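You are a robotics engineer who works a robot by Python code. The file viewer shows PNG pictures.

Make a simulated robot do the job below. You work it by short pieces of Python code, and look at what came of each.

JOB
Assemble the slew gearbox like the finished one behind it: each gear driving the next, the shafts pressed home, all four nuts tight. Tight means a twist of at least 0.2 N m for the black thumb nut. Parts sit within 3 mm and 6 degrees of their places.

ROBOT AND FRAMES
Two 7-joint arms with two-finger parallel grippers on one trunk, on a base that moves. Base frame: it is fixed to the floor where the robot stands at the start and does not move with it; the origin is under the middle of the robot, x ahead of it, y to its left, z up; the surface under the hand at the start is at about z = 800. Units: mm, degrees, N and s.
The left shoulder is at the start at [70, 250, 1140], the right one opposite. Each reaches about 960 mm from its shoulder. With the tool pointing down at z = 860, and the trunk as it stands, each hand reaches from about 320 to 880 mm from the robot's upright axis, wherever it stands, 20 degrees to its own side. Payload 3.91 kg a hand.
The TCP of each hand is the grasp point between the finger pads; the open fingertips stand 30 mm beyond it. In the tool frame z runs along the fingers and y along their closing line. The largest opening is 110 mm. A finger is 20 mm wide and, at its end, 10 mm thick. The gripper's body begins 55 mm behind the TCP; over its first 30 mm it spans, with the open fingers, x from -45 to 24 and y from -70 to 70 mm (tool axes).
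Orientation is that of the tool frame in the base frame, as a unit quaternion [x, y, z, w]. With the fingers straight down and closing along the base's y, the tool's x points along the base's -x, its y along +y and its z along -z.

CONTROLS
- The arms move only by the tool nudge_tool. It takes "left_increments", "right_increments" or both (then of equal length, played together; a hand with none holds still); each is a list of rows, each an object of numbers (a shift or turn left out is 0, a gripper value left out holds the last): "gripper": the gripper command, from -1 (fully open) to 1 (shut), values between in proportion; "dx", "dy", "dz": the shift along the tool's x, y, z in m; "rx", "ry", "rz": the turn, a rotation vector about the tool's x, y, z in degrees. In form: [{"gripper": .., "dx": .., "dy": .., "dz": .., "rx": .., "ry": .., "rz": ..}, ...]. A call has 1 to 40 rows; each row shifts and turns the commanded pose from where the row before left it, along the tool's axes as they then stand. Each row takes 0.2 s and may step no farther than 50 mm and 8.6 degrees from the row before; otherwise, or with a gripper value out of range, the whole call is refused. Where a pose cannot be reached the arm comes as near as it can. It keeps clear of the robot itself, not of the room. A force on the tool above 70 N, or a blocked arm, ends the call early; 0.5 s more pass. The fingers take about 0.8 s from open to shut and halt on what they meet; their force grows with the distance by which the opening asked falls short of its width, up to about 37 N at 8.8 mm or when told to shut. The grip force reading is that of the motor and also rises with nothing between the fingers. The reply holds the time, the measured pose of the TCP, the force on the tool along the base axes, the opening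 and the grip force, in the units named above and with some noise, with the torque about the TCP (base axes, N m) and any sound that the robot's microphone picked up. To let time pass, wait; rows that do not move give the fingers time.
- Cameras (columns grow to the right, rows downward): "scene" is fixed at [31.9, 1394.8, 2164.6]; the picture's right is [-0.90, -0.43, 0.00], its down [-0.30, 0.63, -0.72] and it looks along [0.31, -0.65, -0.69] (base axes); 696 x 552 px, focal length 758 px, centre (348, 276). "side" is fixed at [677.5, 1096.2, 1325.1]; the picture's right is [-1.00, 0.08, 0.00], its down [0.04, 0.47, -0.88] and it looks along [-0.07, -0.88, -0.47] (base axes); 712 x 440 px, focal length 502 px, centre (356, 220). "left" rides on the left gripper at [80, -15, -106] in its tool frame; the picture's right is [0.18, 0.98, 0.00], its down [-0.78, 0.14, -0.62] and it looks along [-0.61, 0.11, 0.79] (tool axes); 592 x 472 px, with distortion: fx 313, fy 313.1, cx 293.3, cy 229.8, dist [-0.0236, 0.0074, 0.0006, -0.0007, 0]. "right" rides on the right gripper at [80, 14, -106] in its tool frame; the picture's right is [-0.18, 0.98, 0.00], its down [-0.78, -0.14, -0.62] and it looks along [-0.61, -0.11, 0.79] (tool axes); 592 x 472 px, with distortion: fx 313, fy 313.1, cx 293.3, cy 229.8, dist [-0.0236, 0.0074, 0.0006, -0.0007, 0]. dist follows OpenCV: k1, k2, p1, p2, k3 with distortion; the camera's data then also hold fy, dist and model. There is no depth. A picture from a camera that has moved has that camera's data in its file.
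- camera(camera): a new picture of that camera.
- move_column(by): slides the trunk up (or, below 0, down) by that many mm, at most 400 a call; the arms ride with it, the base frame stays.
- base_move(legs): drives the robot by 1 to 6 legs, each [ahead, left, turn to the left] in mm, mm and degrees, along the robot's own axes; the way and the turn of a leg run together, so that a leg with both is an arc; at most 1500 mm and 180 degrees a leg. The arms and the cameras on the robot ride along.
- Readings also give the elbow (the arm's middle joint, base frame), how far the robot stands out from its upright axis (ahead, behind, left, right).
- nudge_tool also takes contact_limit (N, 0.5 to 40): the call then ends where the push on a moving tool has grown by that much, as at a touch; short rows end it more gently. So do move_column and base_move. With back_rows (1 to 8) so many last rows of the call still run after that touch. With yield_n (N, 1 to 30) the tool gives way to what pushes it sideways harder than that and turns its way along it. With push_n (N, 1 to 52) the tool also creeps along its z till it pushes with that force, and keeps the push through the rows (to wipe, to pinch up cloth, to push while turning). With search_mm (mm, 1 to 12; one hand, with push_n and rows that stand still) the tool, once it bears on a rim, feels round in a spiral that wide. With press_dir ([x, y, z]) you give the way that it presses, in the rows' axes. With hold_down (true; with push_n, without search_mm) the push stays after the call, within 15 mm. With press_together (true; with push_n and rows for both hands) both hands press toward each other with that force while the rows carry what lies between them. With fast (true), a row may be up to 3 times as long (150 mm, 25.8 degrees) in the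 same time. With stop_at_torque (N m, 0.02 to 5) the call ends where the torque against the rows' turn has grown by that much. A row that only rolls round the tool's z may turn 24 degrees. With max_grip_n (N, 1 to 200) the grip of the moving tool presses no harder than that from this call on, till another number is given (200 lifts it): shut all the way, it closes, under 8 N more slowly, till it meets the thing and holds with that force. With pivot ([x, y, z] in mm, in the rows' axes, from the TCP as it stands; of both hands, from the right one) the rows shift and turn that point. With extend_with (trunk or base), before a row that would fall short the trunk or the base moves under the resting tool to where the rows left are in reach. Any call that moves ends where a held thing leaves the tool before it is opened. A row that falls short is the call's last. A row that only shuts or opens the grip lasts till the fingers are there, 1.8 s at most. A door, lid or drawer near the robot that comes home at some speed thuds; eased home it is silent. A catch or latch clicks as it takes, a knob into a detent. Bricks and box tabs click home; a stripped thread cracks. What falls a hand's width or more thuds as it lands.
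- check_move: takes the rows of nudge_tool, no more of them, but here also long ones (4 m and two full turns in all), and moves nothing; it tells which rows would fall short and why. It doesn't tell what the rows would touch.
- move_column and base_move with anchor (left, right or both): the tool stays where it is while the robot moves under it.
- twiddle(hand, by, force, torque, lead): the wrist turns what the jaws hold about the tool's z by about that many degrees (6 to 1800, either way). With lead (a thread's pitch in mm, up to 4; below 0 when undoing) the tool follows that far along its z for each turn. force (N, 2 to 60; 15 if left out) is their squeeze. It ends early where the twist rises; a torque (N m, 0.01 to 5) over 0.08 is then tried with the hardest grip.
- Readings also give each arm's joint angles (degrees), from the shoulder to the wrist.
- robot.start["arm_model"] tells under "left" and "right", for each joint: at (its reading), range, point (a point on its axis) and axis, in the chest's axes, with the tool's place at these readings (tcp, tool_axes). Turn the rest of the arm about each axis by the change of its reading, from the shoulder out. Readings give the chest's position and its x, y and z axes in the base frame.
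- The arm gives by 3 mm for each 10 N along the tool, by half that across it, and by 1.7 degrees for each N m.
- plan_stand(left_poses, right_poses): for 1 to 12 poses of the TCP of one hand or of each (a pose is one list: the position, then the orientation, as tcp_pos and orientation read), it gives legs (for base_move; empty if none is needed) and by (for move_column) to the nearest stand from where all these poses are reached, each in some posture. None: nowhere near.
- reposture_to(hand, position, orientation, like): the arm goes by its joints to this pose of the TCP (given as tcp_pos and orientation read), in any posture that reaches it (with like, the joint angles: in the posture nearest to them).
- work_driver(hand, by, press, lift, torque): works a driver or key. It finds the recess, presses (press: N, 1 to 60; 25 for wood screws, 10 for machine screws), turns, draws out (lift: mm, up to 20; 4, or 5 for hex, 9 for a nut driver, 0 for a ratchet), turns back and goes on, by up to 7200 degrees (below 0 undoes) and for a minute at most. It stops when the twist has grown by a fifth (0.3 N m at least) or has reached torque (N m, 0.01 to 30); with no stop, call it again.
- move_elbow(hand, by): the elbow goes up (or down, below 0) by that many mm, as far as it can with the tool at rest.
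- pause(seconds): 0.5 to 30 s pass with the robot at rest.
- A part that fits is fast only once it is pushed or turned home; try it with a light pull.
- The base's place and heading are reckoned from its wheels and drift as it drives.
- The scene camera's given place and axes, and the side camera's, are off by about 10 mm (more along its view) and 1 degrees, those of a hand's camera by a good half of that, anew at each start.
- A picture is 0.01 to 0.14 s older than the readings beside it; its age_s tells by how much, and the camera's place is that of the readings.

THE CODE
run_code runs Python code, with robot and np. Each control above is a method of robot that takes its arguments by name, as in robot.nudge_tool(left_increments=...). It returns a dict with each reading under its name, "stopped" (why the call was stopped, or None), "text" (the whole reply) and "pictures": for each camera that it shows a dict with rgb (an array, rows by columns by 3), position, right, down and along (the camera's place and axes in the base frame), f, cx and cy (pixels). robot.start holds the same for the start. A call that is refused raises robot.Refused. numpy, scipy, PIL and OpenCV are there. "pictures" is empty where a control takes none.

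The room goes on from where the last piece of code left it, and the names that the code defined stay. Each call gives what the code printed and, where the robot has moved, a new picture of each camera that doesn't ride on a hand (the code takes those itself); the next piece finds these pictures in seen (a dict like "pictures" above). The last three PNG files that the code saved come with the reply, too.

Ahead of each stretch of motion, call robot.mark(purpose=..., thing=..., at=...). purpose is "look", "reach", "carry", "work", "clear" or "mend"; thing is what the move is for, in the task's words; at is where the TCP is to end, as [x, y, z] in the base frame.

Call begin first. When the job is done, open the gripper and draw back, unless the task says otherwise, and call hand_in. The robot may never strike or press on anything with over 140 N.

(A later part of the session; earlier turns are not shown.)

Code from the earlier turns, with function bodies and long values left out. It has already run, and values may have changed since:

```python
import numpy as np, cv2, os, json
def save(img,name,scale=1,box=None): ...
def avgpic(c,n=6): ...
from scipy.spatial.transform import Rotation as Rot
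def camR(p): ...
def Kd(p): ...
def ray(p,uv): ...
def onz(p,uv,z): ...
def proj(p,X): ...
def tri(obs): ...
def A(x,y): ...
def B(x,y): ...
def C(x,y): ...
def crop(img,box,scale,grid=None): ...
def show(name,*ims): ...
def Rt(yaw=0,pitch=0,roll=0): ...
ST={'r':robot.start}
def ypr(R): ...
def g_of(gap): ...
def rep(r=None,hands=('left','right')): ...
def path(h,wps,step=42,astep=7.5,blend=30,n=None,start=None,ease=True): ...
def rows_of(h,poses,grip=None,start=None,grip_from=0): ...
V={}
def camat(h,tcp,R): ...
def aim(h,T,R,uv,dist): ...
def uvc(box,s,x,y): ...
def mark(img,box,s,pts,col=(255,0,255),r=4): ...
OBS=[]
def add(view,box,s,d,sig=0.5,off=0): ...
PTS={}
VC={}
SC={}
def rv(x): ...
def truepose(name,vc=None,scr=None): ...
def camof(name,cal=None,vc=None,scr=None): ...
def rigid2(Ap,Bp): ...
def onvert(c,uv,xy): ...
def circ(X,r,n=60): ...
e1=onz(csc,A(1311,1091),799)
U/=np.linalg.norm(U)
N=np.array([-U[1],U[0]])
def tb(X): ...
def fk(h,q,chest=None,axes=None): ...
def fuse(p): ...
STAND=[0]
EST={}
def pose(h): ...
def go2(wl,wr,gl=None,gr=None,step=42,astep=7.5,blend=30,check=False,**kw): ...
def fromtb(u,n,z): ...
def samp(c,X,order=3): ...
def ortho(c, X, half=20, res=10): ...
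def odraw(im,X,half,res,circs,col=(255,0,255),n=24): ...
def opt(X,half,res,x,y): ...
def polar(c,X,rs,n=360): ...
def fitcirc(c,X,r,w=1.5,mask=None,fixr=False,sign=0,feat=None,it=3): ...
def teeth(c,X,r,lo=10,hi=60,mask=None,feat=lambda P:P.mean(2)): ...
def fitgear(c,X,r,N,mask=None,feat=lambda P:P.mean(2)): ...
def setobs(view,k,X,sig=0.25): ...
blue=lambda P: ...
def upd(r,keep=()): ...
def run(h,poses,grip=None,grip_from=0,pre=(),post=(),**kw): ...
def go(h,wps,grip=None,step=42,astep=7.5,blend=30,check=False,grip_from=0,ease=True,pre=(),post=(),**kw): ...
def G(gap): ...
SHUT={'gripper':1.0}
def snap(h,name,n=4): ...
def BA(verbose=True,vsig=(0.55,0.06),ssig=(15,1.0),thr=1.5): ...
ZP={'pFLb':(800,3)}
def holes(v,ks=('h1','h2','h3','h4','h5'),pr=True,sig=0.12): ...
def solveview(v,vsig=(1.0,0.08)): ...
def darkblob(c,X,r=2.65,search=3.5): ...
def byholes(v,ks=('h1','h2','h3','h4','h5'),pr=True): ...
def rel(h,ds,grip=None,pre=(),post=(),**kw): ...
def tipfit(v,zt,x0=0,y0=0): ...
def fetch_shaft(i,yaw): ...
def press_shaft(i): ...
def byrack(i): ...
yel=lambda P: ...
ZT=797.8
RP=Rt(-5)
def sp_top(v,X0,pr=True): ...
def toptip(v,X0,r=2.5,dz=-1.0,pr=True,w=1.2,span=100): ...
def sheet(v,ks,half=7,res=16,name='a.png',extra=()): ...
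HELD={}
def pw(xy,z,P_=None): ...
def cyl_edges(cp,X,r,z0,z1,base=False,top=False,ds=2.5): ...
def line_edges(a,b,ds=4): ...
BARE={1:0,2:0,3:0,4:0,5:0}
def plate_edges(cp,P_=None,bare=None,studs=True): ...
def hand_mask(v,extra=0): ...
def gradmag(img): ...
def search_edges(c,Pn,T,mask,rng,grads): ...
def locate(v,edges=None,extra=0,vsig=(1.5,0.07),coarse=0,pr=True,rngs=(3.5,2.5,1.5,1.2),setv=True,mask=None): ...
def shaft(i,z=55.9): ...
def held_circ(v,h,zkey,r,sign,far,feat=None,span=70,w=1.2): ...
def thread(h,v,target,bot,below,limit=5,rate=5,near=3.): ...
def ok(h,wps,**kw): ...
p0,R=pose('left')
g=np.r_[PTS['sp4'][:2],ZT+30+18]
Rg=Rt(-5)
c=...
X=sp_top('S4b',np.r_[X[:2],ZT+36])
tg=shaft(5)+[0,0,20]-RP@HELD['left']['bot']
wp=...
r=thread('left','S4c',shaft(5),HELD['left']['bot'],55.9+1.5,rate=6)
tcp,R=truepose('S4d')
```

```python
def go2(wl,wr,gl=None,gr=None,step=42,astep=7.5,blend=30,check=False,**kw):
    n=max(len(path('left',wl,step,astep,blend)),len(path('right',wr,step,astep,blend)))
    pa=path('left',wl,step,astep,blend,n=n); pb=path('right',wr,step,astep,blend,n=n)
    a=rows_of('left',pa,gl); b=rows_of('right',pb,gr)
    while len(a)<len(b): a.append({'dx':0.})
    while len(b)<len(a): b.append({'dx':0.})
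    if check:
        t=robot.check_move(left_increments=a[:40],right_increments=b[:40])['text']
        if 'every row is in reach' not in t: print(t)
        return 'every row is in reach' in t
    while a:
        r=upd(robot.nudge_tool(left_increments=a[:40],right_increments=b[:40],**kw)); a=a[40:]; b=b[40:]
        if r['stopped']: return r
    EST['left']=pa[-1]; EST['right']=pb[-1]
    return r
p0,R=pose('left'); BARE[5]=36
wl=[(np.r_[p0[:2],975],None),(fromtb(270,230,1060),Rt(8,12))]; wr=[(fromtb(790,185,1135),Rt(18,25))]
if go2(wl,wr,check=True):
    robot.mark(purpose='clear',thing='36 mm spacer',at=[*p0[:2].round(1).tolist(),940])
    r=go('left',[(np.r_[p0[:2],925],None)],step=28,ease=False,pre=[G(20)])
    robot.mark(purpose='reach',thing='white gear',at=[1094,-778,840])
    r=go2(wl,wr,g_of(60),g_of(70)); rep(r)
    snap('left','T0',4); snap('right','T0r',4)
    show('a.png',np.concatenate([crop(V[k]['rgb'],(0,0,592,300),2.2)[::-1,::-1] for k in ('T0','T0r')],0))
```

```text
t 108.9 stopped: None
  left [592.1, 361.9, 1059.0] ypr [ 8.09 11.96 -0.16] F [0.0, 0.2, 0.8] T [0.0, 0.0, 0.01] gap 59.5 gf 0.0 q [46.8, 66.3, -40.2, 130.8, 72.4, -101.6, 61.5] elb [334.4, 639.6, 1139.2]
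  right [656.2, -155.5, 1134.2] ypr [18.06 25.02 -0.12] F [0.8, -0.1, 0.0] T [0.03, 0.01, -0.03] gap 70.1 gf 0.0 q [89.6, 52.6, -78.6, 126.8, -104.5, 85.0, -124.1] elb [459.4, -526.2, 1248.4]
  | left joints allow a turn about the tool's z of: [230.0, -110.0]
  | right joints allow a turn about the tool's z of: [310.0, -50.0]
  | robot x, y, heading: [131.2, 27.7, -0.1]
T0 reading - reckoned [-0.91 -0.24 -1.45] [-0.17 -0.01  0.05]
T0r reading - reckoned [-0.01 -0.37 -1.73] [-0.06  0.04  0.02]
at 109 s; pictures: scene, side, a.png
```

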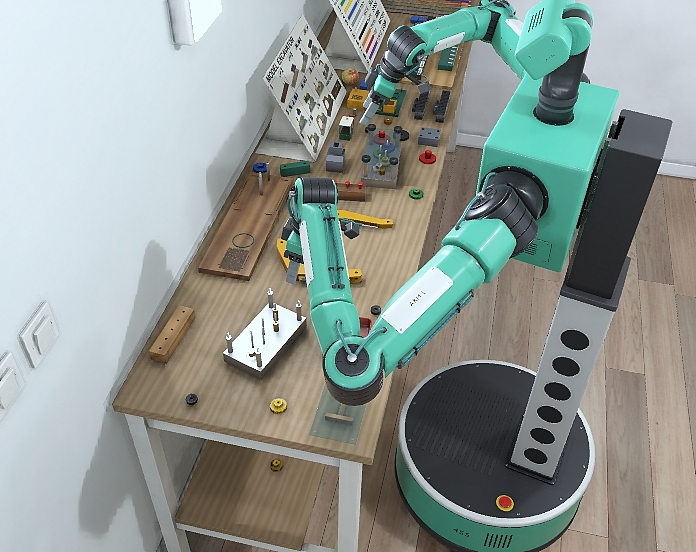

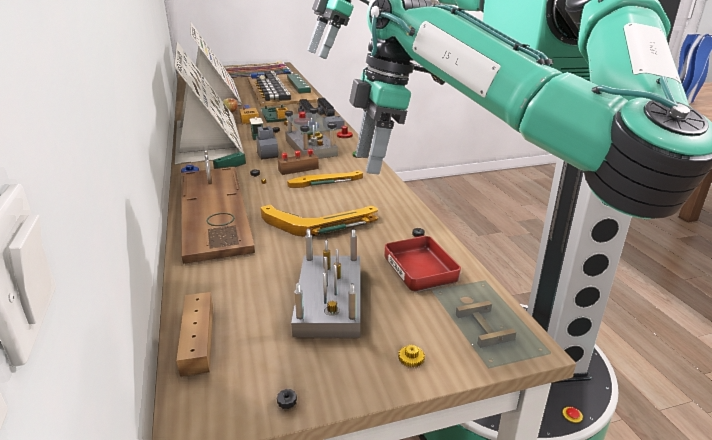

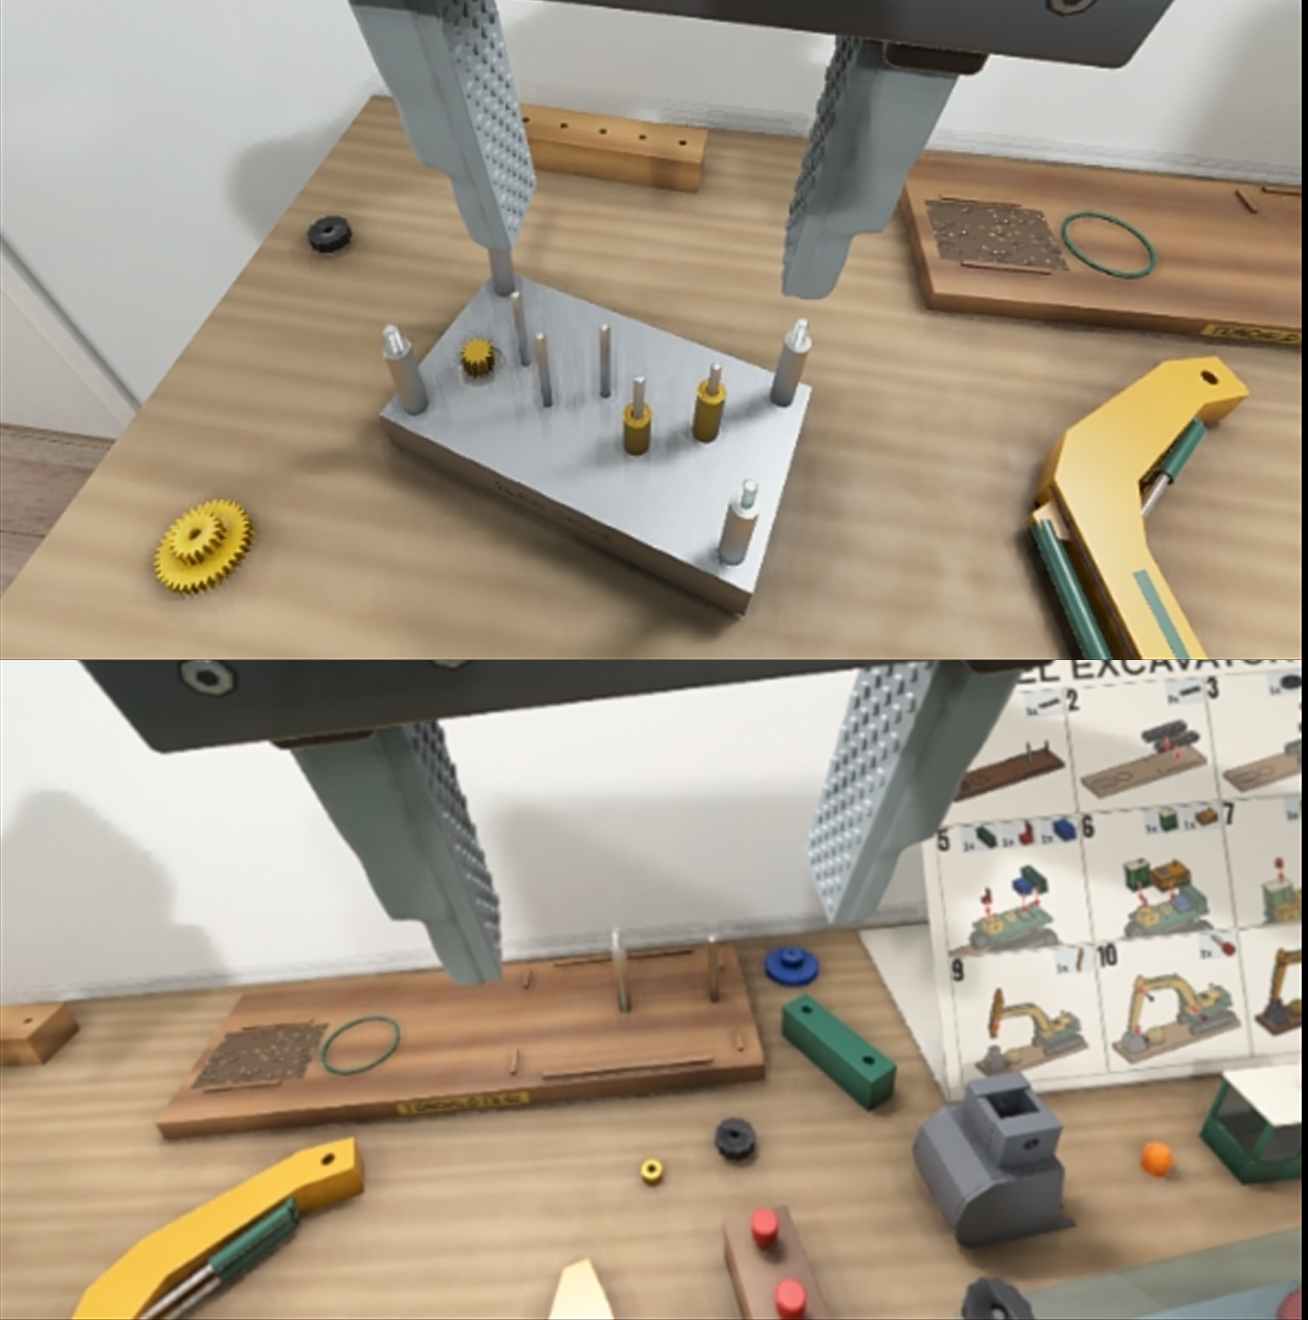

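```python
def addf(view,s,d,sig=0.5,y0=0,W=592,H=300):
    add(view,(0,0),s,{k:(int(W*s)-1-x,int(H*s)-1-(y-y0)) for k,(x,y) in d.items()},sig)
addf('T0r',2.2,dict(blu=(792,955),nut3=(735,1135),sp1=(652,1169),pinB=(764,1220),pinM=(790,1293),gbF=(870,1060)),0.5,660)
locate('T0')
r=upd(robot.base_move(legs=[[142,-675,0]])); STAND[0]=2; rep(r)
snap('left','T1',6); snap('right','T1r',6)
show('a.png',crop(V['T1r']['rgb'],(0,0,592,300),2.7)[::-1,::-1]); show('b.png',crop(V['T1']['rgb'],(0,0,592,300),2.2)[::-1,::-1])
```

```text
T0 corr [-0.92 -0.22 -0.19  0.03  0.03 -0.04] n 556 med 0.1 tcp [ 590.86  362.27 1058.35] [ 8.05 11.97 -0.14]
t 112.9 stopped: None
  left [729.6, -330.6, 1058.3] ypr [ 6.92 12.07 -0.04] F [0.1, -0.1, 0.0] T [0.0, 0.02, 0.02] gap 59.5 gf 0.0 q [46.8, 66.4, -40.2, 130.8, 72.4, -101.5, 61.4] elb [479.6, -50.6, 1137.4]
  right [783.3, -849.6, 1134.7] ypr [16.86 25.08 -0.1 ] F [-0.8, 0.0, -0.4] T [0.0, 0.0, -0.02] gap 70.1 gf 0.1 q [89.6, 52.6, -78.6, 126.8, -104.5, 85.0, -124.1] elb [581.0, -1219.4, 1247.2]
  | robot x, y, heading: [261.2, -658.8, -1.3]
at 113 s; pictures: scene, side, a.png, b.png
```

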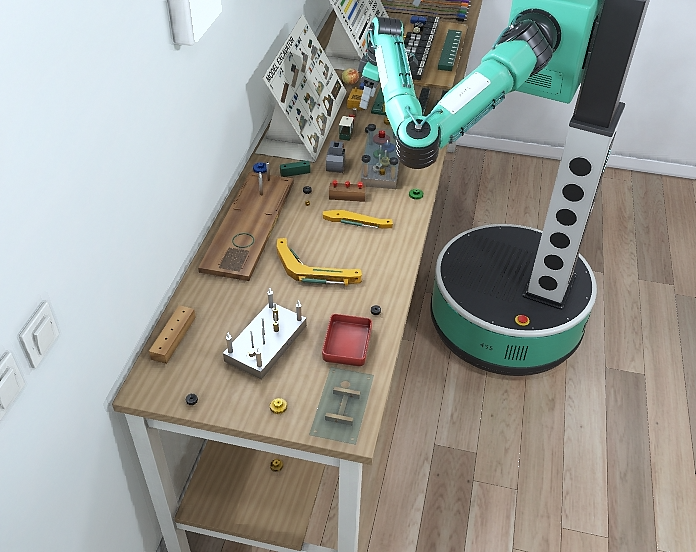

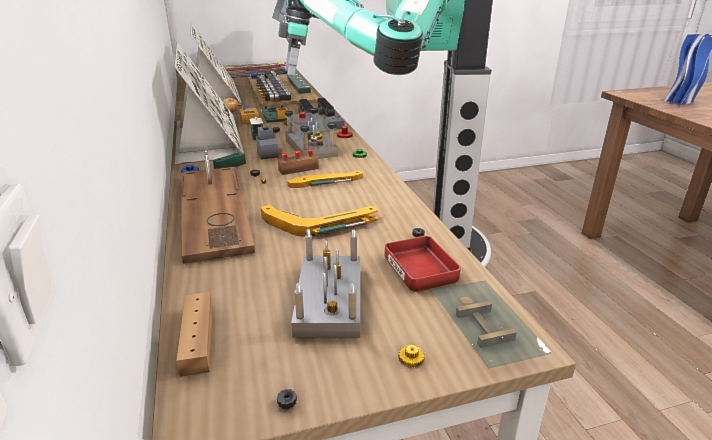

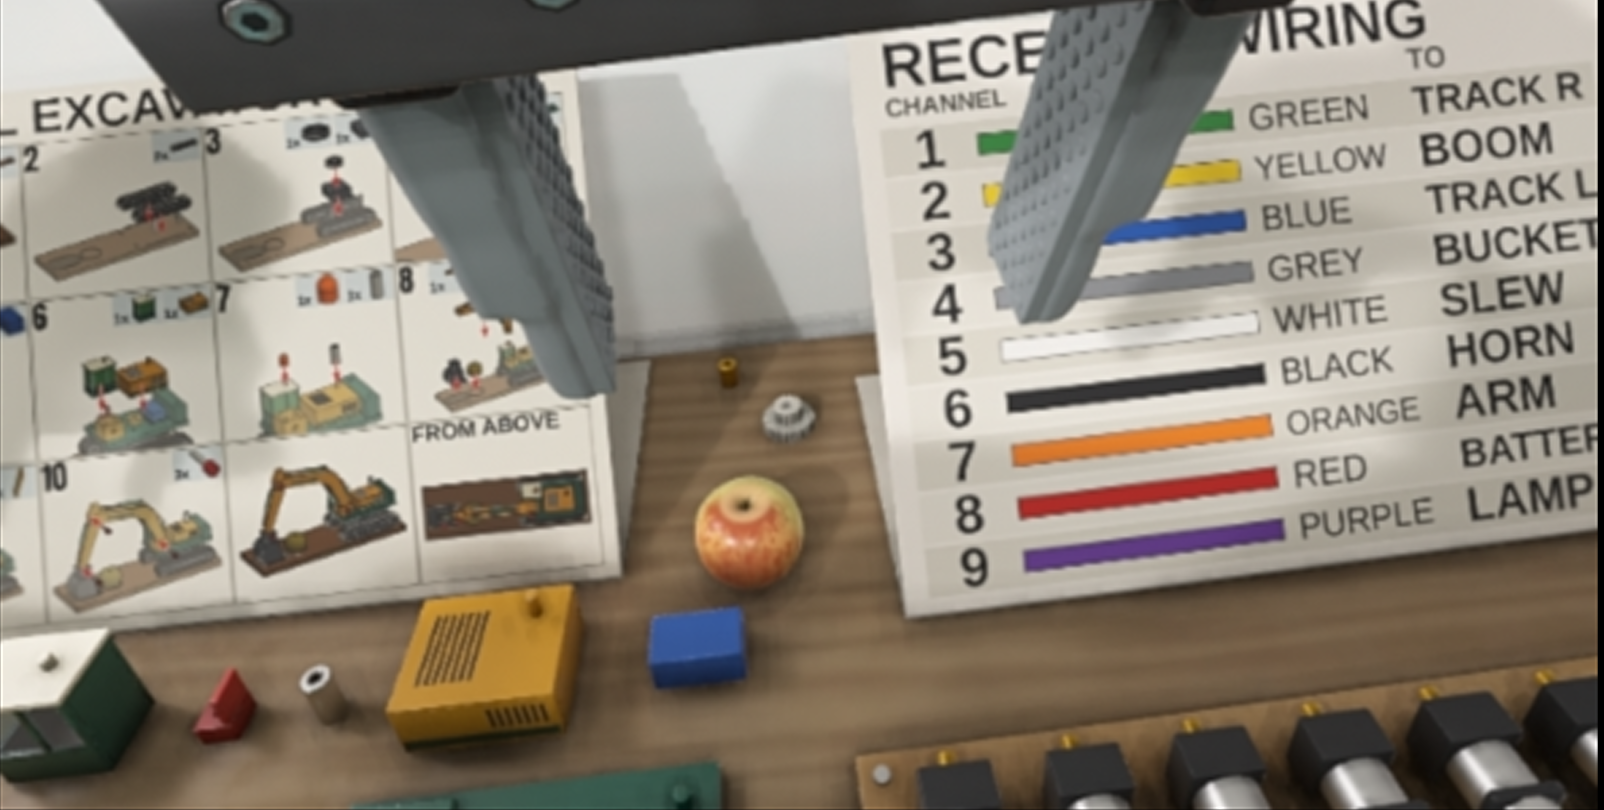

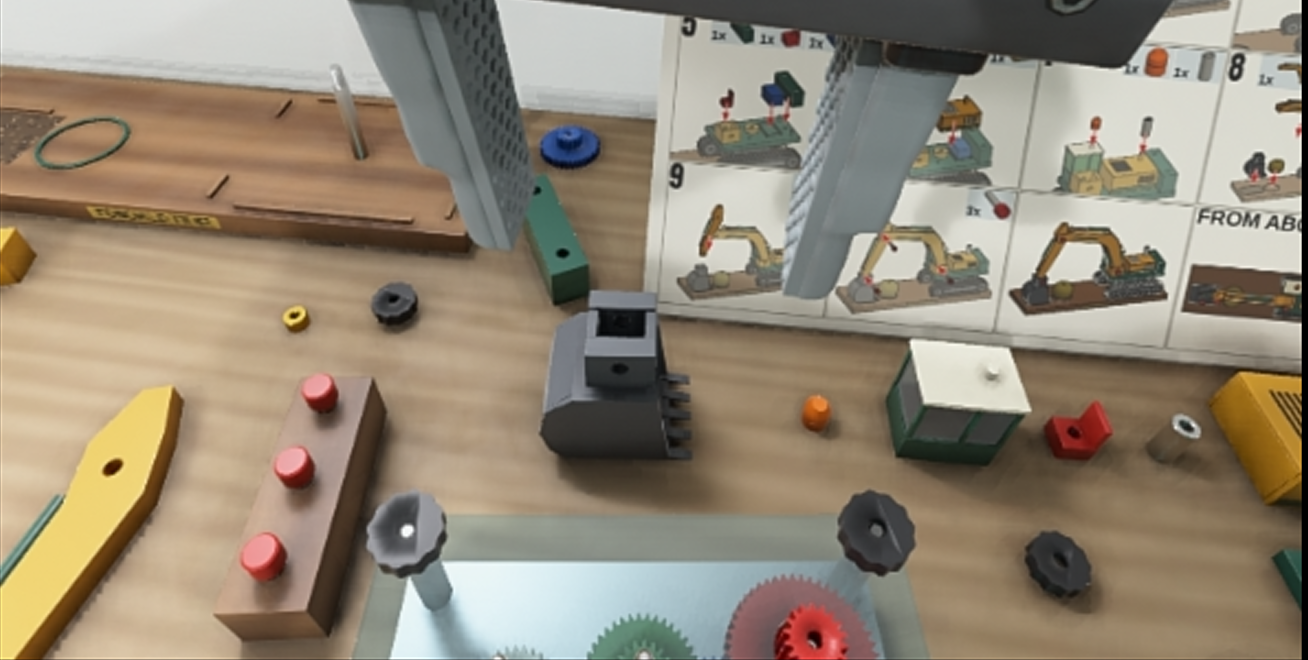

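```python
addf('T1',2.2,dict(blu=(570,131),nut3=(394,298),sp1=(295,314),pinB=(319,386),pinM=(293,462),pinF=(262,553),stkB=(112,467),gbF=(562,253),mnBL=(407,531),mnBR=(877,531),mred=(815,639),nut4=(1063,561),exh=(1186,427),cabpin=(992,370)),0.6)
addf('T1r',2.7,dict(sp2=(728,361),wht=(787,403),exh=(316,678),cabpin=(48,659),p1FR=(621,575),p2FL=(907,616),p1TR=(575,70)),0.5)
add('R1',(0,170),11,dict(exh=(858,411),wht=(72,918)),0.7)
add('sc',(240,40),6,dict(p1FR=(640,315),p2FL=(772,197),exh=(688,413),cabpin=(643,468)),0.8); OBS.append(('sc','p1TR',np.array([303,15.5]),1.0)); OBS.append(('sd','p1TR',np.array([177.5,43]),1.0))
ZP.update(sp2=(ZT+18,0.5),wht=(ZT+17,0.5),sp1=(ZT+9,0.5),blu=(ZT+17,0.5),grn=(ZT+17,0.5))
VC.pop('T0'); BA()
c=camof('T1r'); fl=lambda x,y,s=2.7: uvc((0,0),s,int(592*s)-1-x,int(300*s)-1-y)
for k in ('sp2','wht','p1FR','p2FL','p1TR','blu','sp1','nut3','nut4'): print(k,PTS[k],tb(PTS[k]))
for nm,uv in (('p1 back',(650,361)),('p1 front',(621,575)),('p2 back',(857,377)),('p2 front',(907,616)),('table back',(760,347))): print(nm,tb(onz(c,fl(*uv),ZT)))
def onu(c,uv,u):
    o,v=ray(c,uv); t=(u-tb(o)[0])/(v[:2]@U); X=o+t*v; return np.r_[tb(X),X[2]]
print('p2 top',[tb(onz(c,fl(850,35),z)) for z in (1030,1050,1070)],'p1 top',[tb(onz(c,fl(575,70),z)) for z in (1030,1050,1070)])
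print('apple',tb(onz(c,fl(749,532),826)),np.linalg.norm(onz(c,fl(749,532),826)-onz(c,fl(803,532),826)))
for h,v in (('right','T1r'),('left','T1')): tcp,R=truepose(v); print(h,tb(tcp),tcp[2],ypr(R))
print('base',tb(np.array(ST['r']['robot x, y, heading'][:2])+SC[2][:2]))
```

```text
cost 178.4 n 947 L [ 2.09 -0.87  1.5   0.52  0.09  0.15] [0.27 0.22 0.35 0.08 0.07 0.06] R [-4.19  1.19  4.17  0.46  0.1   0.03] [0.33 0.35 0.43 0.09 0.1  0.07] {1: array([-0.46,  0.72, -0.05]), 2: array([ 4.35, -7.24, -0.04])}
  big L6 stFL [0.44 1.47]
sp2 [1143.88 -731.71  815.8 ] [1454.31  544.66]
wht [1102.49 -780.94  814.96] [1493.98  494.05]
p1FR [ 974.07 -705.14  801.38] [1393.43  383.93]
p2FL [ 961.15 -862.57  801.27] [1544.84  338.95]
p1TR [1116.2  -674.34 1046.46] [1392.47  529.35]
blu [1017.69 -193.32  814.89] [901.48 531.74]
sp1 [ 814.45 -103.76  806.52] [772.08 351.23]
nut3 [ 840.95 -153.99  810.05] [826.68 366.84]
nut4 [ 807.67 -520.18  809.49] [1178.23  259.06]
p1 back [1392.88  577.78]
p1 front [1392.47  387.09]
p2 back [1545.09  533.78]
p2 front [1545.29  341.58]
table back [1476.71  580.74]
p2 top [array([1559.4 ,  598.56]), array([1551.97,  532.72]), array([1544.55,  466.89])] p1 top [array([1381.03,  579.16]), array([1395.3 ,  515.69]), array([1409.56,  452.22])]
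apple [1467.09  382.15] 29.321681302018945
right [1504.2   169.38] 1134.2971874822956 [16.77 24.99 -0.04]
left [984.4  225.15] 1058.325479767668 [ 6.88 12.05 -0.09]
base [1209.65 -301.46]
at 113 s; pictures: none, as the robot has not moved
```

```python
c=camat('left',np.zeros(3),np.eye(3))
for nm,uv in (('plate low L',(165,538)),('plate low R',(1030,640)),('plate up L',(60,685)),('plate up R',(1107,780)),('green L',(75,712)),('green R',(1088,793)),('green L2',(0,790)),('green R2',(1184,925)),('carr L',(15,640)),('carr R',(1056,680))):
    o,v=ray(c,uvc((0,0),2,*uv)); print(nm,o+v*(24-o[0])/v[0],o+v*(18-o[0])/v[0])
def hpts(tcp,R,P): return tcp+np.array(P,float)@R.T
def box_edges(x,y,z,n=6):
    P=[]
    for a in np.linspace(0,1,n):
        for i in (0,1):
            for j in (0,1):
                P+=[[x[0]+a*(x[1]-x[0]),y[i],z[j]],[x[i],y[0]+a*(y[1]-y[0]),z[j]],[x[i],y[j],z[0]+a*(z[1]-z[0])]]
    return np.array(P)
tcp,R=truepose('L0'); ims=[]
for v,box,s in (('sd',(385,0,505,225),4.5),('sc',(260,205,345,352),7)):
    c=camof(v); im=crop(c['rgb'],box,s)
    mark(im,box,s,proj(c,hpts(tcp,R,box_edges((-24,24),(-58,58),(-120,-55)))),(255,0,255),1)
    mark(im,box,s,proj(c,hpts(tcp,R,box_edges((-45,-24),(-25,25),(-115,-70),4))),(255,255,0),1)
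    mark(im,box,s,proj(c,hpts(tcp,R,circ([0,0,-135],40,24))),(255,0,0),1)
    pts=fk('left',robot.start['left_joint angles'],np.array(robot.start['chest position']),np.array(robot.start['chest axes']).T)[2]; W=tcp-190*R[:,2]; f=(pts[5]-pts[4]); f/=np.linalg.norm(f); a=np.cross(f,R[:,2]); a/=np.linalg.norm(a); b=np.cross(a,f)
    mark(im,box,s,proj(c,[W+sg*45*a+42*(np.cos(t)*f+np.sin(t)*b) for sg in (-1,1) for t in np.linspace(0,6.28,20)]),(0,0,255),2)
    ims.append(im)
show('a.png',*ims)
```

```text
plate low L [ 24.   -53.24 -55.27] [ 18.   -57.15 -50.18]
plate low R [ 24.    54.19 -54.96] [ 18.    61.46 -49.83]
plate up L [ 24.   -53.06 -73.51] [ 18.   -56.95 -70.32]
plate up R [ 24.    52.43 -73.22] [ 18.    59.51 -70.  ]
green L [ 24.   -50.42 -75.8 ] [ 18.   -54.04 -72.85]
green R [ 24.    48.94 -74.84] [ 18.    55.66 -71.79]
green L2 [ 24.   -51.93 -82.5 ] [ 18.   -55.7  -80.24]
green R2 [ 24.    50.78 -86.41] [ 18.    57.7  -84.56]
carr L [ 24.   -59.41 -69.61] [ 18.   -63.96 -66.01]
carr R [ 24.    54.22 -60.85] [ 18.    61.49 -56.34]
at 113 s; pictures: a.png
```

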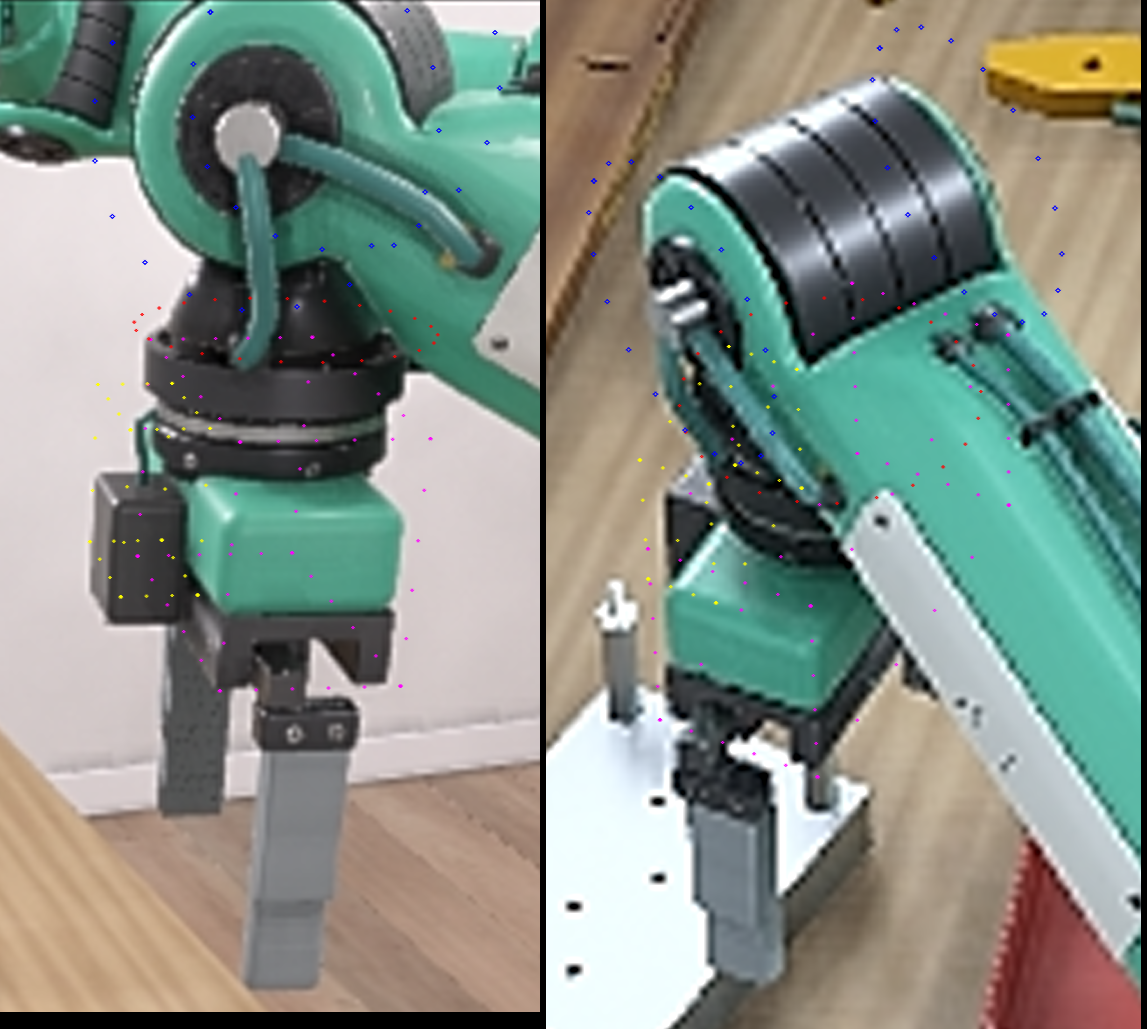

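```python
NY=np.degrees(np.arctan2(N[1],N[0]))
def hand_cloud(tcp,R,gap,h='right',elbow=None):
    sy=1 if h=='right' else -1; parts={}
    parts['body']=box_edges((-24,24),(-54,54),(-105,-55),9); parts['box']=box_edges((-45,-24),(-20,20),(-105,-65),5)
    parts['wrist']=np.concatenate([circ([0,0,z],36,20) for z in (-110,-130,-150)])
    parts['cam']=np.r_[box_edges((68,104),(14*sy-17,14*sy+17),(-130,-95),4),box_edges((30,80),(0,14*sy),(-135,-115),4)]
    parts['fing']=np.concatenate([box_edges((-10,10),(s*gap/2,s*(gap/2+t)),z,4) for s in (-1,1) for t,z in ((10,(12,30)),(16,(-50,12)))])
    out={k:hpts(tcp,R,v) for k,v in parts.items()}
    if elbow is not None:
        W=tcp-190*R[:,2]; f=W-elbow; f/=np.linalg.norm(f); a=np.cross(f,R[:,2]); a/=np.linalg.norm(a); b=np.cross(a,f); T=np.linspace(0,6.28,16)
        out['j6']=np.array([W+s*44*a+35*(np.cos(t)*f+np.sin(t)*b) for s in (-1,0,1) for t in T]); out['fore']=np.array([W-d*f+44*(np.cos(t)*a+np.sin(t)*b) for d in range(20,360,25) for t in T])
    return out
def obst(P,skip=()):
    q=np.c_[(P[:,:2]-e1[:2])@U,(P[:,:2]-e1[:2])@N,P[:,2]]; D={}
    def wedge(u0,u1,nf,nt,zt):
        m=np.array([-(zt-798),nt-nf]); m=m/np.linalg.norm(m); face=np.maximum((q[:,1]-nf)*m[0]+(q[:,2]-798)*m[1],q[:,2]-zt); du=np.maximum(u0-q[:,0],q[:,0]-u1)
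        return np.where((face>0)&(du>0),np.hypot(face,du),np.maximum(face,du)).min()
    D['p1']=wedge(972,1392.5,385,529,1050); D['p2']=wedge(1545,1960,339,495,1065); D['wall']=(586-q[:,1]).min()
    D['apple']=(np.linalg.norm(q-[1467,382,827],axis=1)-32).min()
    return D
def clear(tcp,R,gap,h='right',elbow=None):
    C_=hand_cloud(tcp,R,gap,h,elbow); res={}
    for k,P in C_.items():
        for o,d in obst(P).items():
            if o not in res or d<res[o][0]: res[o]=(round(float(d),1),k)
    return res
def tcp_for(tip,R): return np.array(tip)-30*R[:,2]
for nm,X,zt,du in (('white',PTS['wht'],809,(0,-6,-12)),('sp2',PTS['sp2'],803,(0,6))):
    for pitch in (10,16):
        for yaw in ((0,20,35,50,65) if nm=='white' else (0,-15,-30)):
            for d in du:
                if d and yaw: continue
                R=Rt(NY+yaw,pitch); tcp=tcp_for(np.r_[X[:2]+d*U,zt],R); W=tcp-190*R[:,2]; el=W+np.r_[-365*N,40]
                print(nm,pitch,yaw,d,clear(tcp,R,40,'right',el))
```

```text
white 10 0 0 {'p1': (47.5, 'body'), 'p2': (-3.0, 'body'), 'wall': (64.1, 'box'), 'apple': (56.0, 'cam')}
white 10 0 -6 {'p1': (41.5, 'body'), 'p2': (3.0, 'body'), 'wall': (64.1, 'box'), 'apple': (55.9, 'cam')}
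white 10 0 -12 {'p1': (35.5, 'body'), 'p2': (9.0, 'body'), 'wall': (64.1, 'box'), 'apple': (56.0, 'cam')}
white 10 20 0 {'p1': (47.7, 'body'), 'p2': (-15.8, 'body'), 'wall': (59.0, 'box'), 'apple': (52.9, 'body')}
white 10 35 0 {'p1': (52.2, 'body'), 'p2': (-20.2, 'body'), 'wall': (53.7, 'body'), 'apple': (47.2, 'body')}
white 10 50 0 {'p1': (60.0, 'body'), 'p2': (-23.6, 'j6'), 'wall': (44.9, 'body'), 'apple': (45.4, 'fing')}
white 10 65 0 {'p1': (67.8, 'box'), 'p2': (-38.9, 'cam'), 'wall': (39.3, 'body'), 'apple': (45.6, 'fing')}
white 16 0 0 {'p1': (47.5, 'body'), 'p2': (-3.0, 'body'), 'wall': (74.9, 'box'), 'apple': (44.9, 'cam')}
white 16 0 -6 {'p1': (41.5, 'body'), 'p2': (3.0, 'body'), 'wall': (74.9, 'box'), 'apple': (44.8, 'cam')}
white 16 0 -12 {'p1': (35.5, 'body'), 'p2': (9.0, 'body'), 'wall': (74.9, 'box'), 'apple': (45.0, 'cam')}
white 16 20 0 {'p1': (50.9, 'body'), 'p2': (-20.3, 'body'), 'wall': (69.1, 'box'), 'apple': (44.2, 'body')}
white 16 35 0 {'p1': (57.5, 'body'), 'p2': (-27.8, 'body'), 'wall': (61.3, 'body'), 'apple': (40.1, 'body')}
white 16 50 0 {'p1': (67.0, 'body'), 'p2': (-29.9, 'body'), 'wall': (50.8, 'body'), 'apple': (43.5, 'body')}
white 16 65 0 {'p1': (77.6, 'box'), 'p2': (-40.7, 'cam'), 'wall': (43.2, 'body'), 'apple': (45.5, 'fing')}
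sp2 10 0 0 {'p1': (7.8, 'body'), 'p2': (36.7, 'body'), 'wall': (13.5, 'box'), 'apple': (58.3, 'cam')}
sp2 10 0 6 {'p1': (13.8, 'body'), 'p2': (30.7, 'body'), 'wall': (13.5, 'box'), 'apple': (57.8, 'cam')}
sp2 10 -15 0 {'p1': (-2.5, 'body'), 'p2': (36.2, 'body'), 'wall': (9.3, 'box'), 'apple': (68.4, 'cam')}
sp2 10 -30 0 {'p1': (-15.3, 'cam'), 'p2': (39.5, 'body'), 'wall': (6.7, 'body'), 'apple': (85.4, 'body')}
sp2 16 0 0 {'p1': (7.8, 'body'), 'p2': (36.7, 'body'), 'wall': (24.3, 'box'), 'apple': (41.8, 'cam')}
sp2 16 0 6 {'p1': (13.8, 'body'), 'p2': (30.7, 'body'), 'wall': (24.3, 'box'), 'apple': (41.3, 'cam')}
sp2 16 -15 0 {'p1': (-6.0, 'body'), 'p2': (38.6, 'body'), 'wall': (19.7, 'box'), 'apple': (55.0, 'cam')}
sp2 16 -30 0 {'p1': (-17.2, 'cam'), 'p2': (44.1, 'body'), 'wall': (14.6, 'body'), 'apple': (76.8, 'body')}
at 113 s; pictures: none, as the robot has not moved
```

```python
for nm,X,zt,yaws in (('white',PTS['wht'],809,(-35,-45,-55,-65)),('sp2',PTS['sp2'],803,(15,30,45,55))):
    for pitch in (10,14,18):
        for yaw in yaws:
            R=Rt(NY+yaw,pitch); tcp=tcp_for(np.r_[X[:2],zt],R); W=tcp-190*R[:,2]; el=W+np.r_[-365*N,40]
            print(nm,pitch,yaw,{k:v for k,v in clear(tcp,R,40,'right',el).items() if v[0]<30})
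```

```text
white 10 -35 {'p1': (27.9, 'cam'), 'p2': (1.7, 'body')}
white 10 -45 {'p1': (11.4, 'cam'), 'p2': (6.6, 'body')}
white 10 -55 {'p1': (-2.2, 'cam'), 'p2': (12.8, 'body')}
white 10 -65 {'p1': (-16.0, 'cam'), 'p2': (17.4, 'box')}
white 14 -35 {'p1': (25.2, 'body'), 'p2': (5.2, 'body')}
white 14 -45 {'p1': (9.2, 'cam'), 'p2': (10.9, 'body')}
white 14 -55 {'p1': (-4.7, 'cam'), 'p2': (17.8, 'body')}
white 14 -65 {'p1': (-19.9, 'cam'), 'p2': (23.8, 'box')}
white 18 -35 {'p1': (20.2, 'body'), 'p2': (8.8, 'body')}
white 18 -45 {'p1': (7.5, 'cam'), 'p2': (15.3, 'body')}
white 18 -55 {'p1': (-7.4, 'cam'), 'p2': (22.9, 'body')}
white 18 -65 {'p1': (-22.5, 'cam'), 'p2': (29.7, 'fing')}
sp2 10 15 {'p1': (7.3, 'body'), 'p2': (26.3, 'body'), 'wall': (9.3, 'box')}
sp2 10 30 {'p1': (10.6, 'body'), 'p2': (20.4, 'body'), 'wall': (6.7, 'body')}
sp2 10 45 {'p1': (17.3, 'body'), 'p2': (-3.5, 'cam'), 'wall': (-3.1, 'body')}
sp2 10 55 {'p1': (23.6, 'body'), 'p2': (-17.7, 'cam'), 'wall': (-8.0, 'body')}
sp2 14 15 {'p1': (8.9, 'body'), 'p2': (24.1, 'body'), 'wall': (16.2, 'box')}
sp2 14 30 {'p1': (13.7, 'body'), 'p2': (16.0, 'body'), 'wall': (12.0, 'body')}
sp2 14 45 {'p1': (21.7, 'body'), 'p2': (-10.2, 'cam'), 'wall': (1.2, 'body')}
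sp2 14 55 {'p1': (28.6, 'body'), 'p2': (-25.4, 'cam'), 'wall': (-4.5, 'body')}
sp2 18 15 {'p1': (10.5, 'body'), 'p2': (21.8, 'body'), 'wall': (23.2, 'box')}
sp2 18 30 {'p1': (16.8, 'body'), 'p2': (7.5, 'j6'), 'wall': (17.3, 'body')}
sp2 18 45 {'p1': (26.1, 'body'), 'p2': (-16.3, 'cam'), 'wall': (5.6, 'body')}
sp2 18 55 {'p2': (-32.6, 'cam'), 'wall': (-0.9, 'body')}
at 113 s; pictures: none, as the robot has not moved
```

```python
def base_true():
    b=np.array(ST['r']['robot x, y, heading'],float); s=SC.get(STAND[0],np.zeros(3)); return b+s
def drive(u,n,head,**kw):
    b=base_true(); d=fromtb(u,n,0)[:2]-b[:2]; d=rv([0,0,-b[2]])[:2,:2]@d; th=np.radians(NY+head-b[2])
    if abs(th)>1e-3: d=np.linalg.solve(np.array([[np.sin(th),-(1-np.cos(th))],[1-np.cos(th),np.sin(th)]])/th,d)
    old=SC.get(STAND[0],np.zeros(3)).copy()
    r=upd(robot.base_move(legs=[[float(d[0]),float(d[1]),float(np.degrees(th))]],**kw)); STAND[0]+=1; SC[STAND[0]]=old
    b=base_true(); print('base',tb(b),b[2]-NY,r['stopped']); return r
def pose(h):
    if h in EST: return EST[h]
    r=ST['r']; p=np.array(r[h+'_tcp_pos'],float); R=Rot.from_quat(r[h+'_orientation']).as_matrix()
    s=SC.get(STAND[0],np.zeros(3)); c=np.array([*r['robot x, y, heading'][:2],0]); Z=rv([0,0,s[2]])
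    return Z@(p-c)+c+np.r_[s[:2],0],Z@R
def snap(h,name,n=4):
    p=avgpic(h,n); r=ST['r']; p['dr']=EST.pop(h,None); p['tcp']=np.array(r[h+'_tcp_pos'],float); p['R']=Rot.from_quat(r[h+'_orientation']).as_matrix()
    p['hand']=h; p['gap']=r[h+'_finger_gap']; p['base']=r['robot x, y, heading']; p['stand']=STAND[0]; fuse(p); V[name]=p
    VC.pop(name,None); EST[h]=truepose(name)
    if p['dr'] is not None: print(name,'reading - reckoned',EST[h][0]-p['dr'][0])
    return p
def odo(X):
    s=SC.get(STAND[0],np.zeros(3)); return (np.array(X,float)-np.r_[s[:2],0]).round(1).tolist()
robot.mark(purpose='reach',thing='white gear',at=odo(np.r_[PTS['wht'][:2],838]))
r=drive(1010,-241,10); rep(r)
snap('left','T2',6); snap('right','T2r',6)
ims=[]
for v in ('T2','T2r'):
    c=camof(v); box=(0,0,592,300); ims.append(mark(crop(c['rgb'],box,2.2),box,2.2,proj(c,[PTS[k] for k in ('sp2','wht','p1FR','p2FL','exh','cabpin','nut4','sp1','nut3','pinB','pinM','pinF','stkB','stkF','blu','gbF','h5','stFR','stBR')])))
show('a.png',np.concatenate(ims,0))
```

```text
base [1016.05 -241.93] 10.807813789542772 None
t 114.9 stopped: None
  left [577.1, 31.9, 1057.0] ypr [30.9  11.89 -0.07] F [0.3, 0.2, -0.1] T [0.02, 0.02, 0.03] gap 59.5 gf 0.0 q [46.8, 66.4, -40.2, 130.8, 72.4, -101.5, 61.4] elb [231.2, 187.4, 1137.7]
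  right [834.8, -421.4, 1133.3] ypr [40.67 24.91 -0.25] F [1.2, 0.3, -0.6] T [-0.02, 0.02, -0.03] gap 70.1 gf 0.0 q [89.6, 52.6, -78.6, 126.7, -104.5, 85.0, -124.1] elb [799.6, -843.7, 1246.4]
  | robot x, y, heading: [279.7, -457.1, 22.7]
at 115 s; pictures: scene, side, a.png
```

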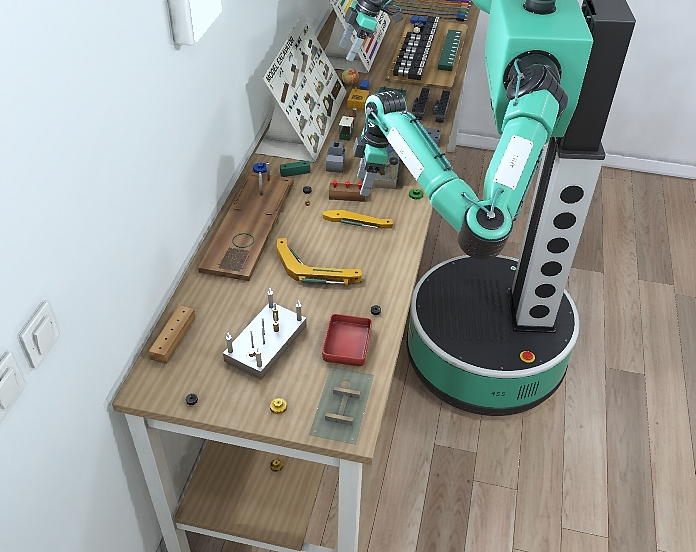

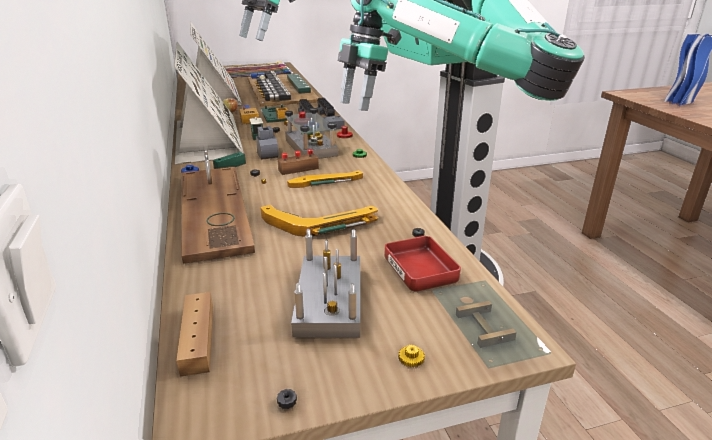

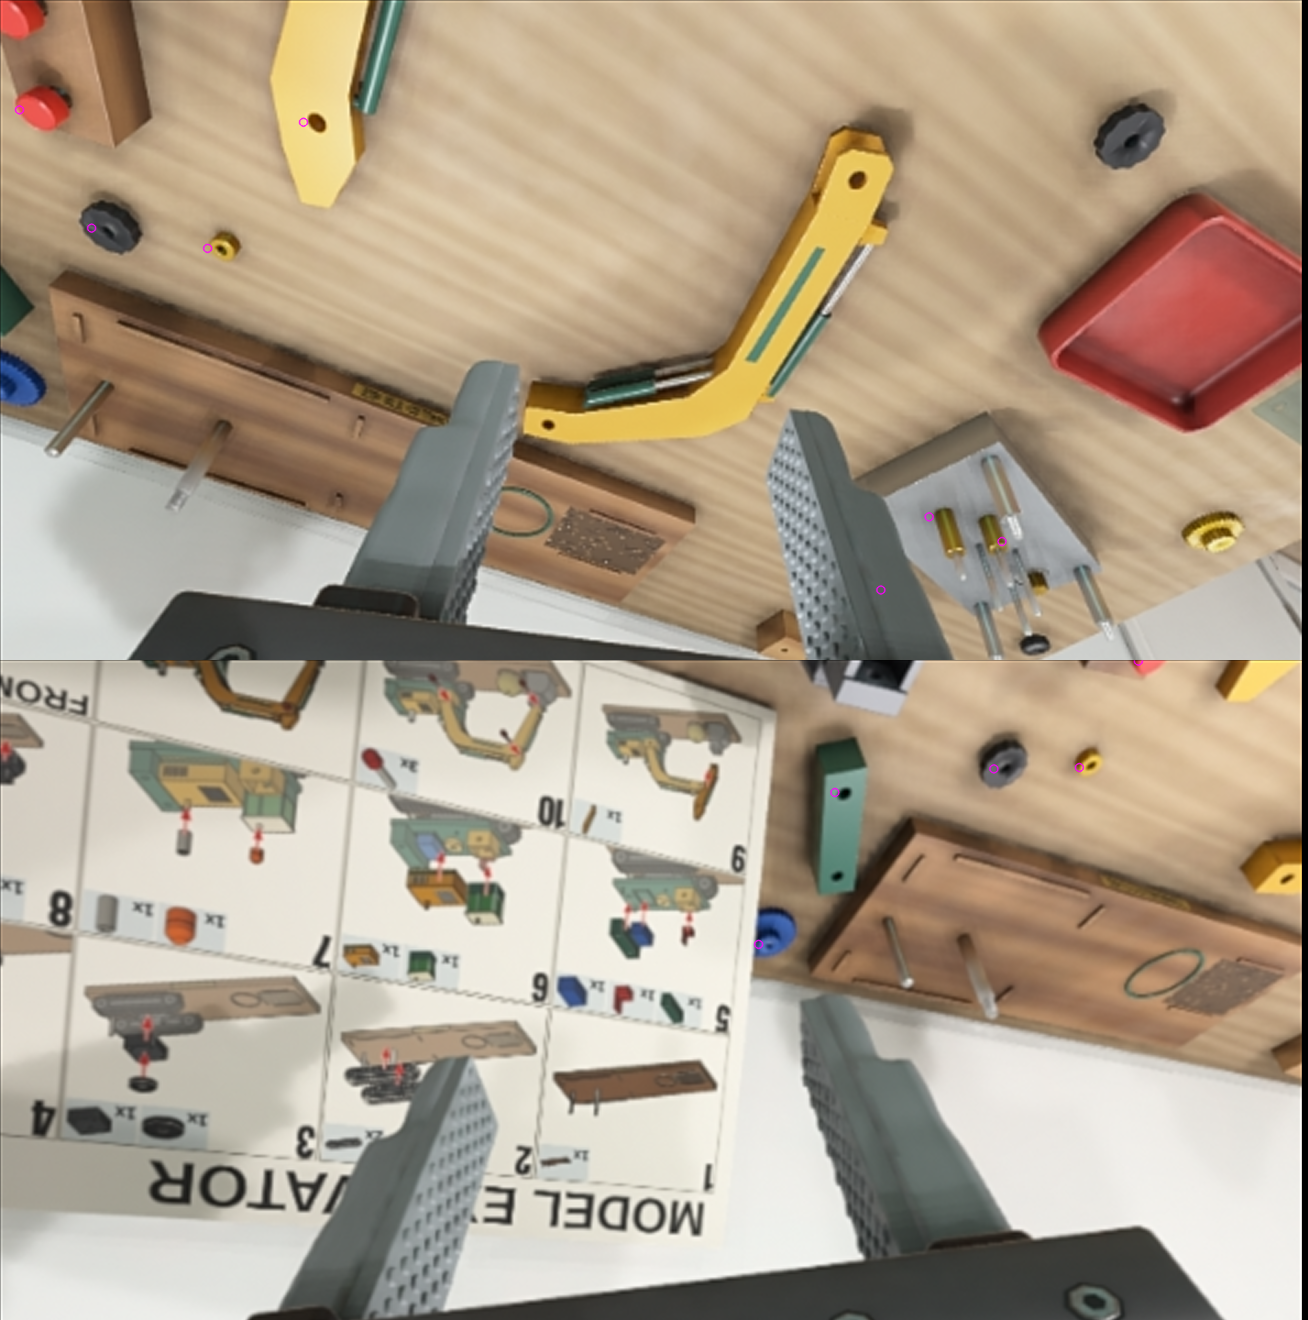

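```python
add('T2',(0,0),2.2,dict(pinB=(39,111),stkB=(317,123),nut3=(109,230),sp1=(222,249),nut2=(1132,140),stFR=(1015,533),yel=(1220,541),stFL=(1110,634)),0.6)
add('T2r',(0,0),2.2,dict(gbF=(844,133),nut3=(1003,108),sp1=(1090,106),blu=(770,283)),0.6)
BA(); EST.clear(); EST['right']=truepose('T2r'); print(tb(base_true()),base_true()[2]-NY)
RW=Rt(NY); hv_=fromtb(1474,390,932)
wp=[(fromtb(1400,300,1020),Rt(NY+5,6)),(hv_,RW)]
for q,Q in path('right',wp): 
    cl=clear(q,Q,64)
    if min(v[0] for v in cl.values())<25: print(tb(q),q[2],cl)
if ok('right',wp+[(fromtb(1477,494,920),RW),(fromtb(1477,494,838),RW)]):
    r=go('right',wp,g_of(64),blend=60); rep(r,['right'])
    p=snap('right','W1',6); c=camof('W1'); box=(0,0,592,300)
    show('a.png',mark(crop(c['rgb'],box,2.7),box,2.7,proj(c,[PTS[k] for k in ('sp2','wht','p1FR','p2FL','exh')])))
    s=SC[STAND[0]]; pts=fk('right',r['right_joint angles'])[2]; f=pts[5]-pts[3]; print('forearm az',np.degrees(np.arctan2(f[1],f[0]))-NY,'slope',np.degrees(np.arcsin(f[2]/np.linalg.norm(f))))
```

```text
cost 194.8 n 986 L [ 2.19 -0.97  1.57  0.57  0.08  0.12] [0.26 0.21 0.35 0.08 0.06 0.06] R [-4.12  1.1   4.27  0.49  0.06 -0.  ] [0.32 0.34 0.42 0.09 0.1  0.07] {1: array([-0.42,  0.65, -0.05]), 2: array([ 4.19, -7.03, -0.04]), 3: array([ 3.42, -6.54, -0.75])}
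  big L6 stFL [0.46 1.52]
[1015.17 -242.69] 10.102573473473674
[1474.  390.] 932.0 {'p1': (55.2, 'fing'), 'p2': (24.7, 'fing'), 'wall': (151.0, 'box'), 'apple': (47.1, 'fing')}
t 118.2 stopped: None
  right [998.9, -769.2, 928.3] ypr [12.63  0.11 -0.01] F [0.2, 0.6, -0.8] T [0.01, 0.02, -0.03] gap 64.0 gf 0.0 q [72.2, 75.1, -86.4, 88.5, -94.4, 76.0, -156.1] elb [697.6, -963.4, 1211.6]
  | right joints allow a turn about the tool's z of: [320.0, -10.0]
  | robot x, y, heading: [279.8, -457.3, 22.7]
W1 reading - reckoned [ 1.95 -1.82 -2.99]
forearm az 21.52110265080217 slope -13.869904210565187
at 118 s; pictures: scene, side, a.png
```

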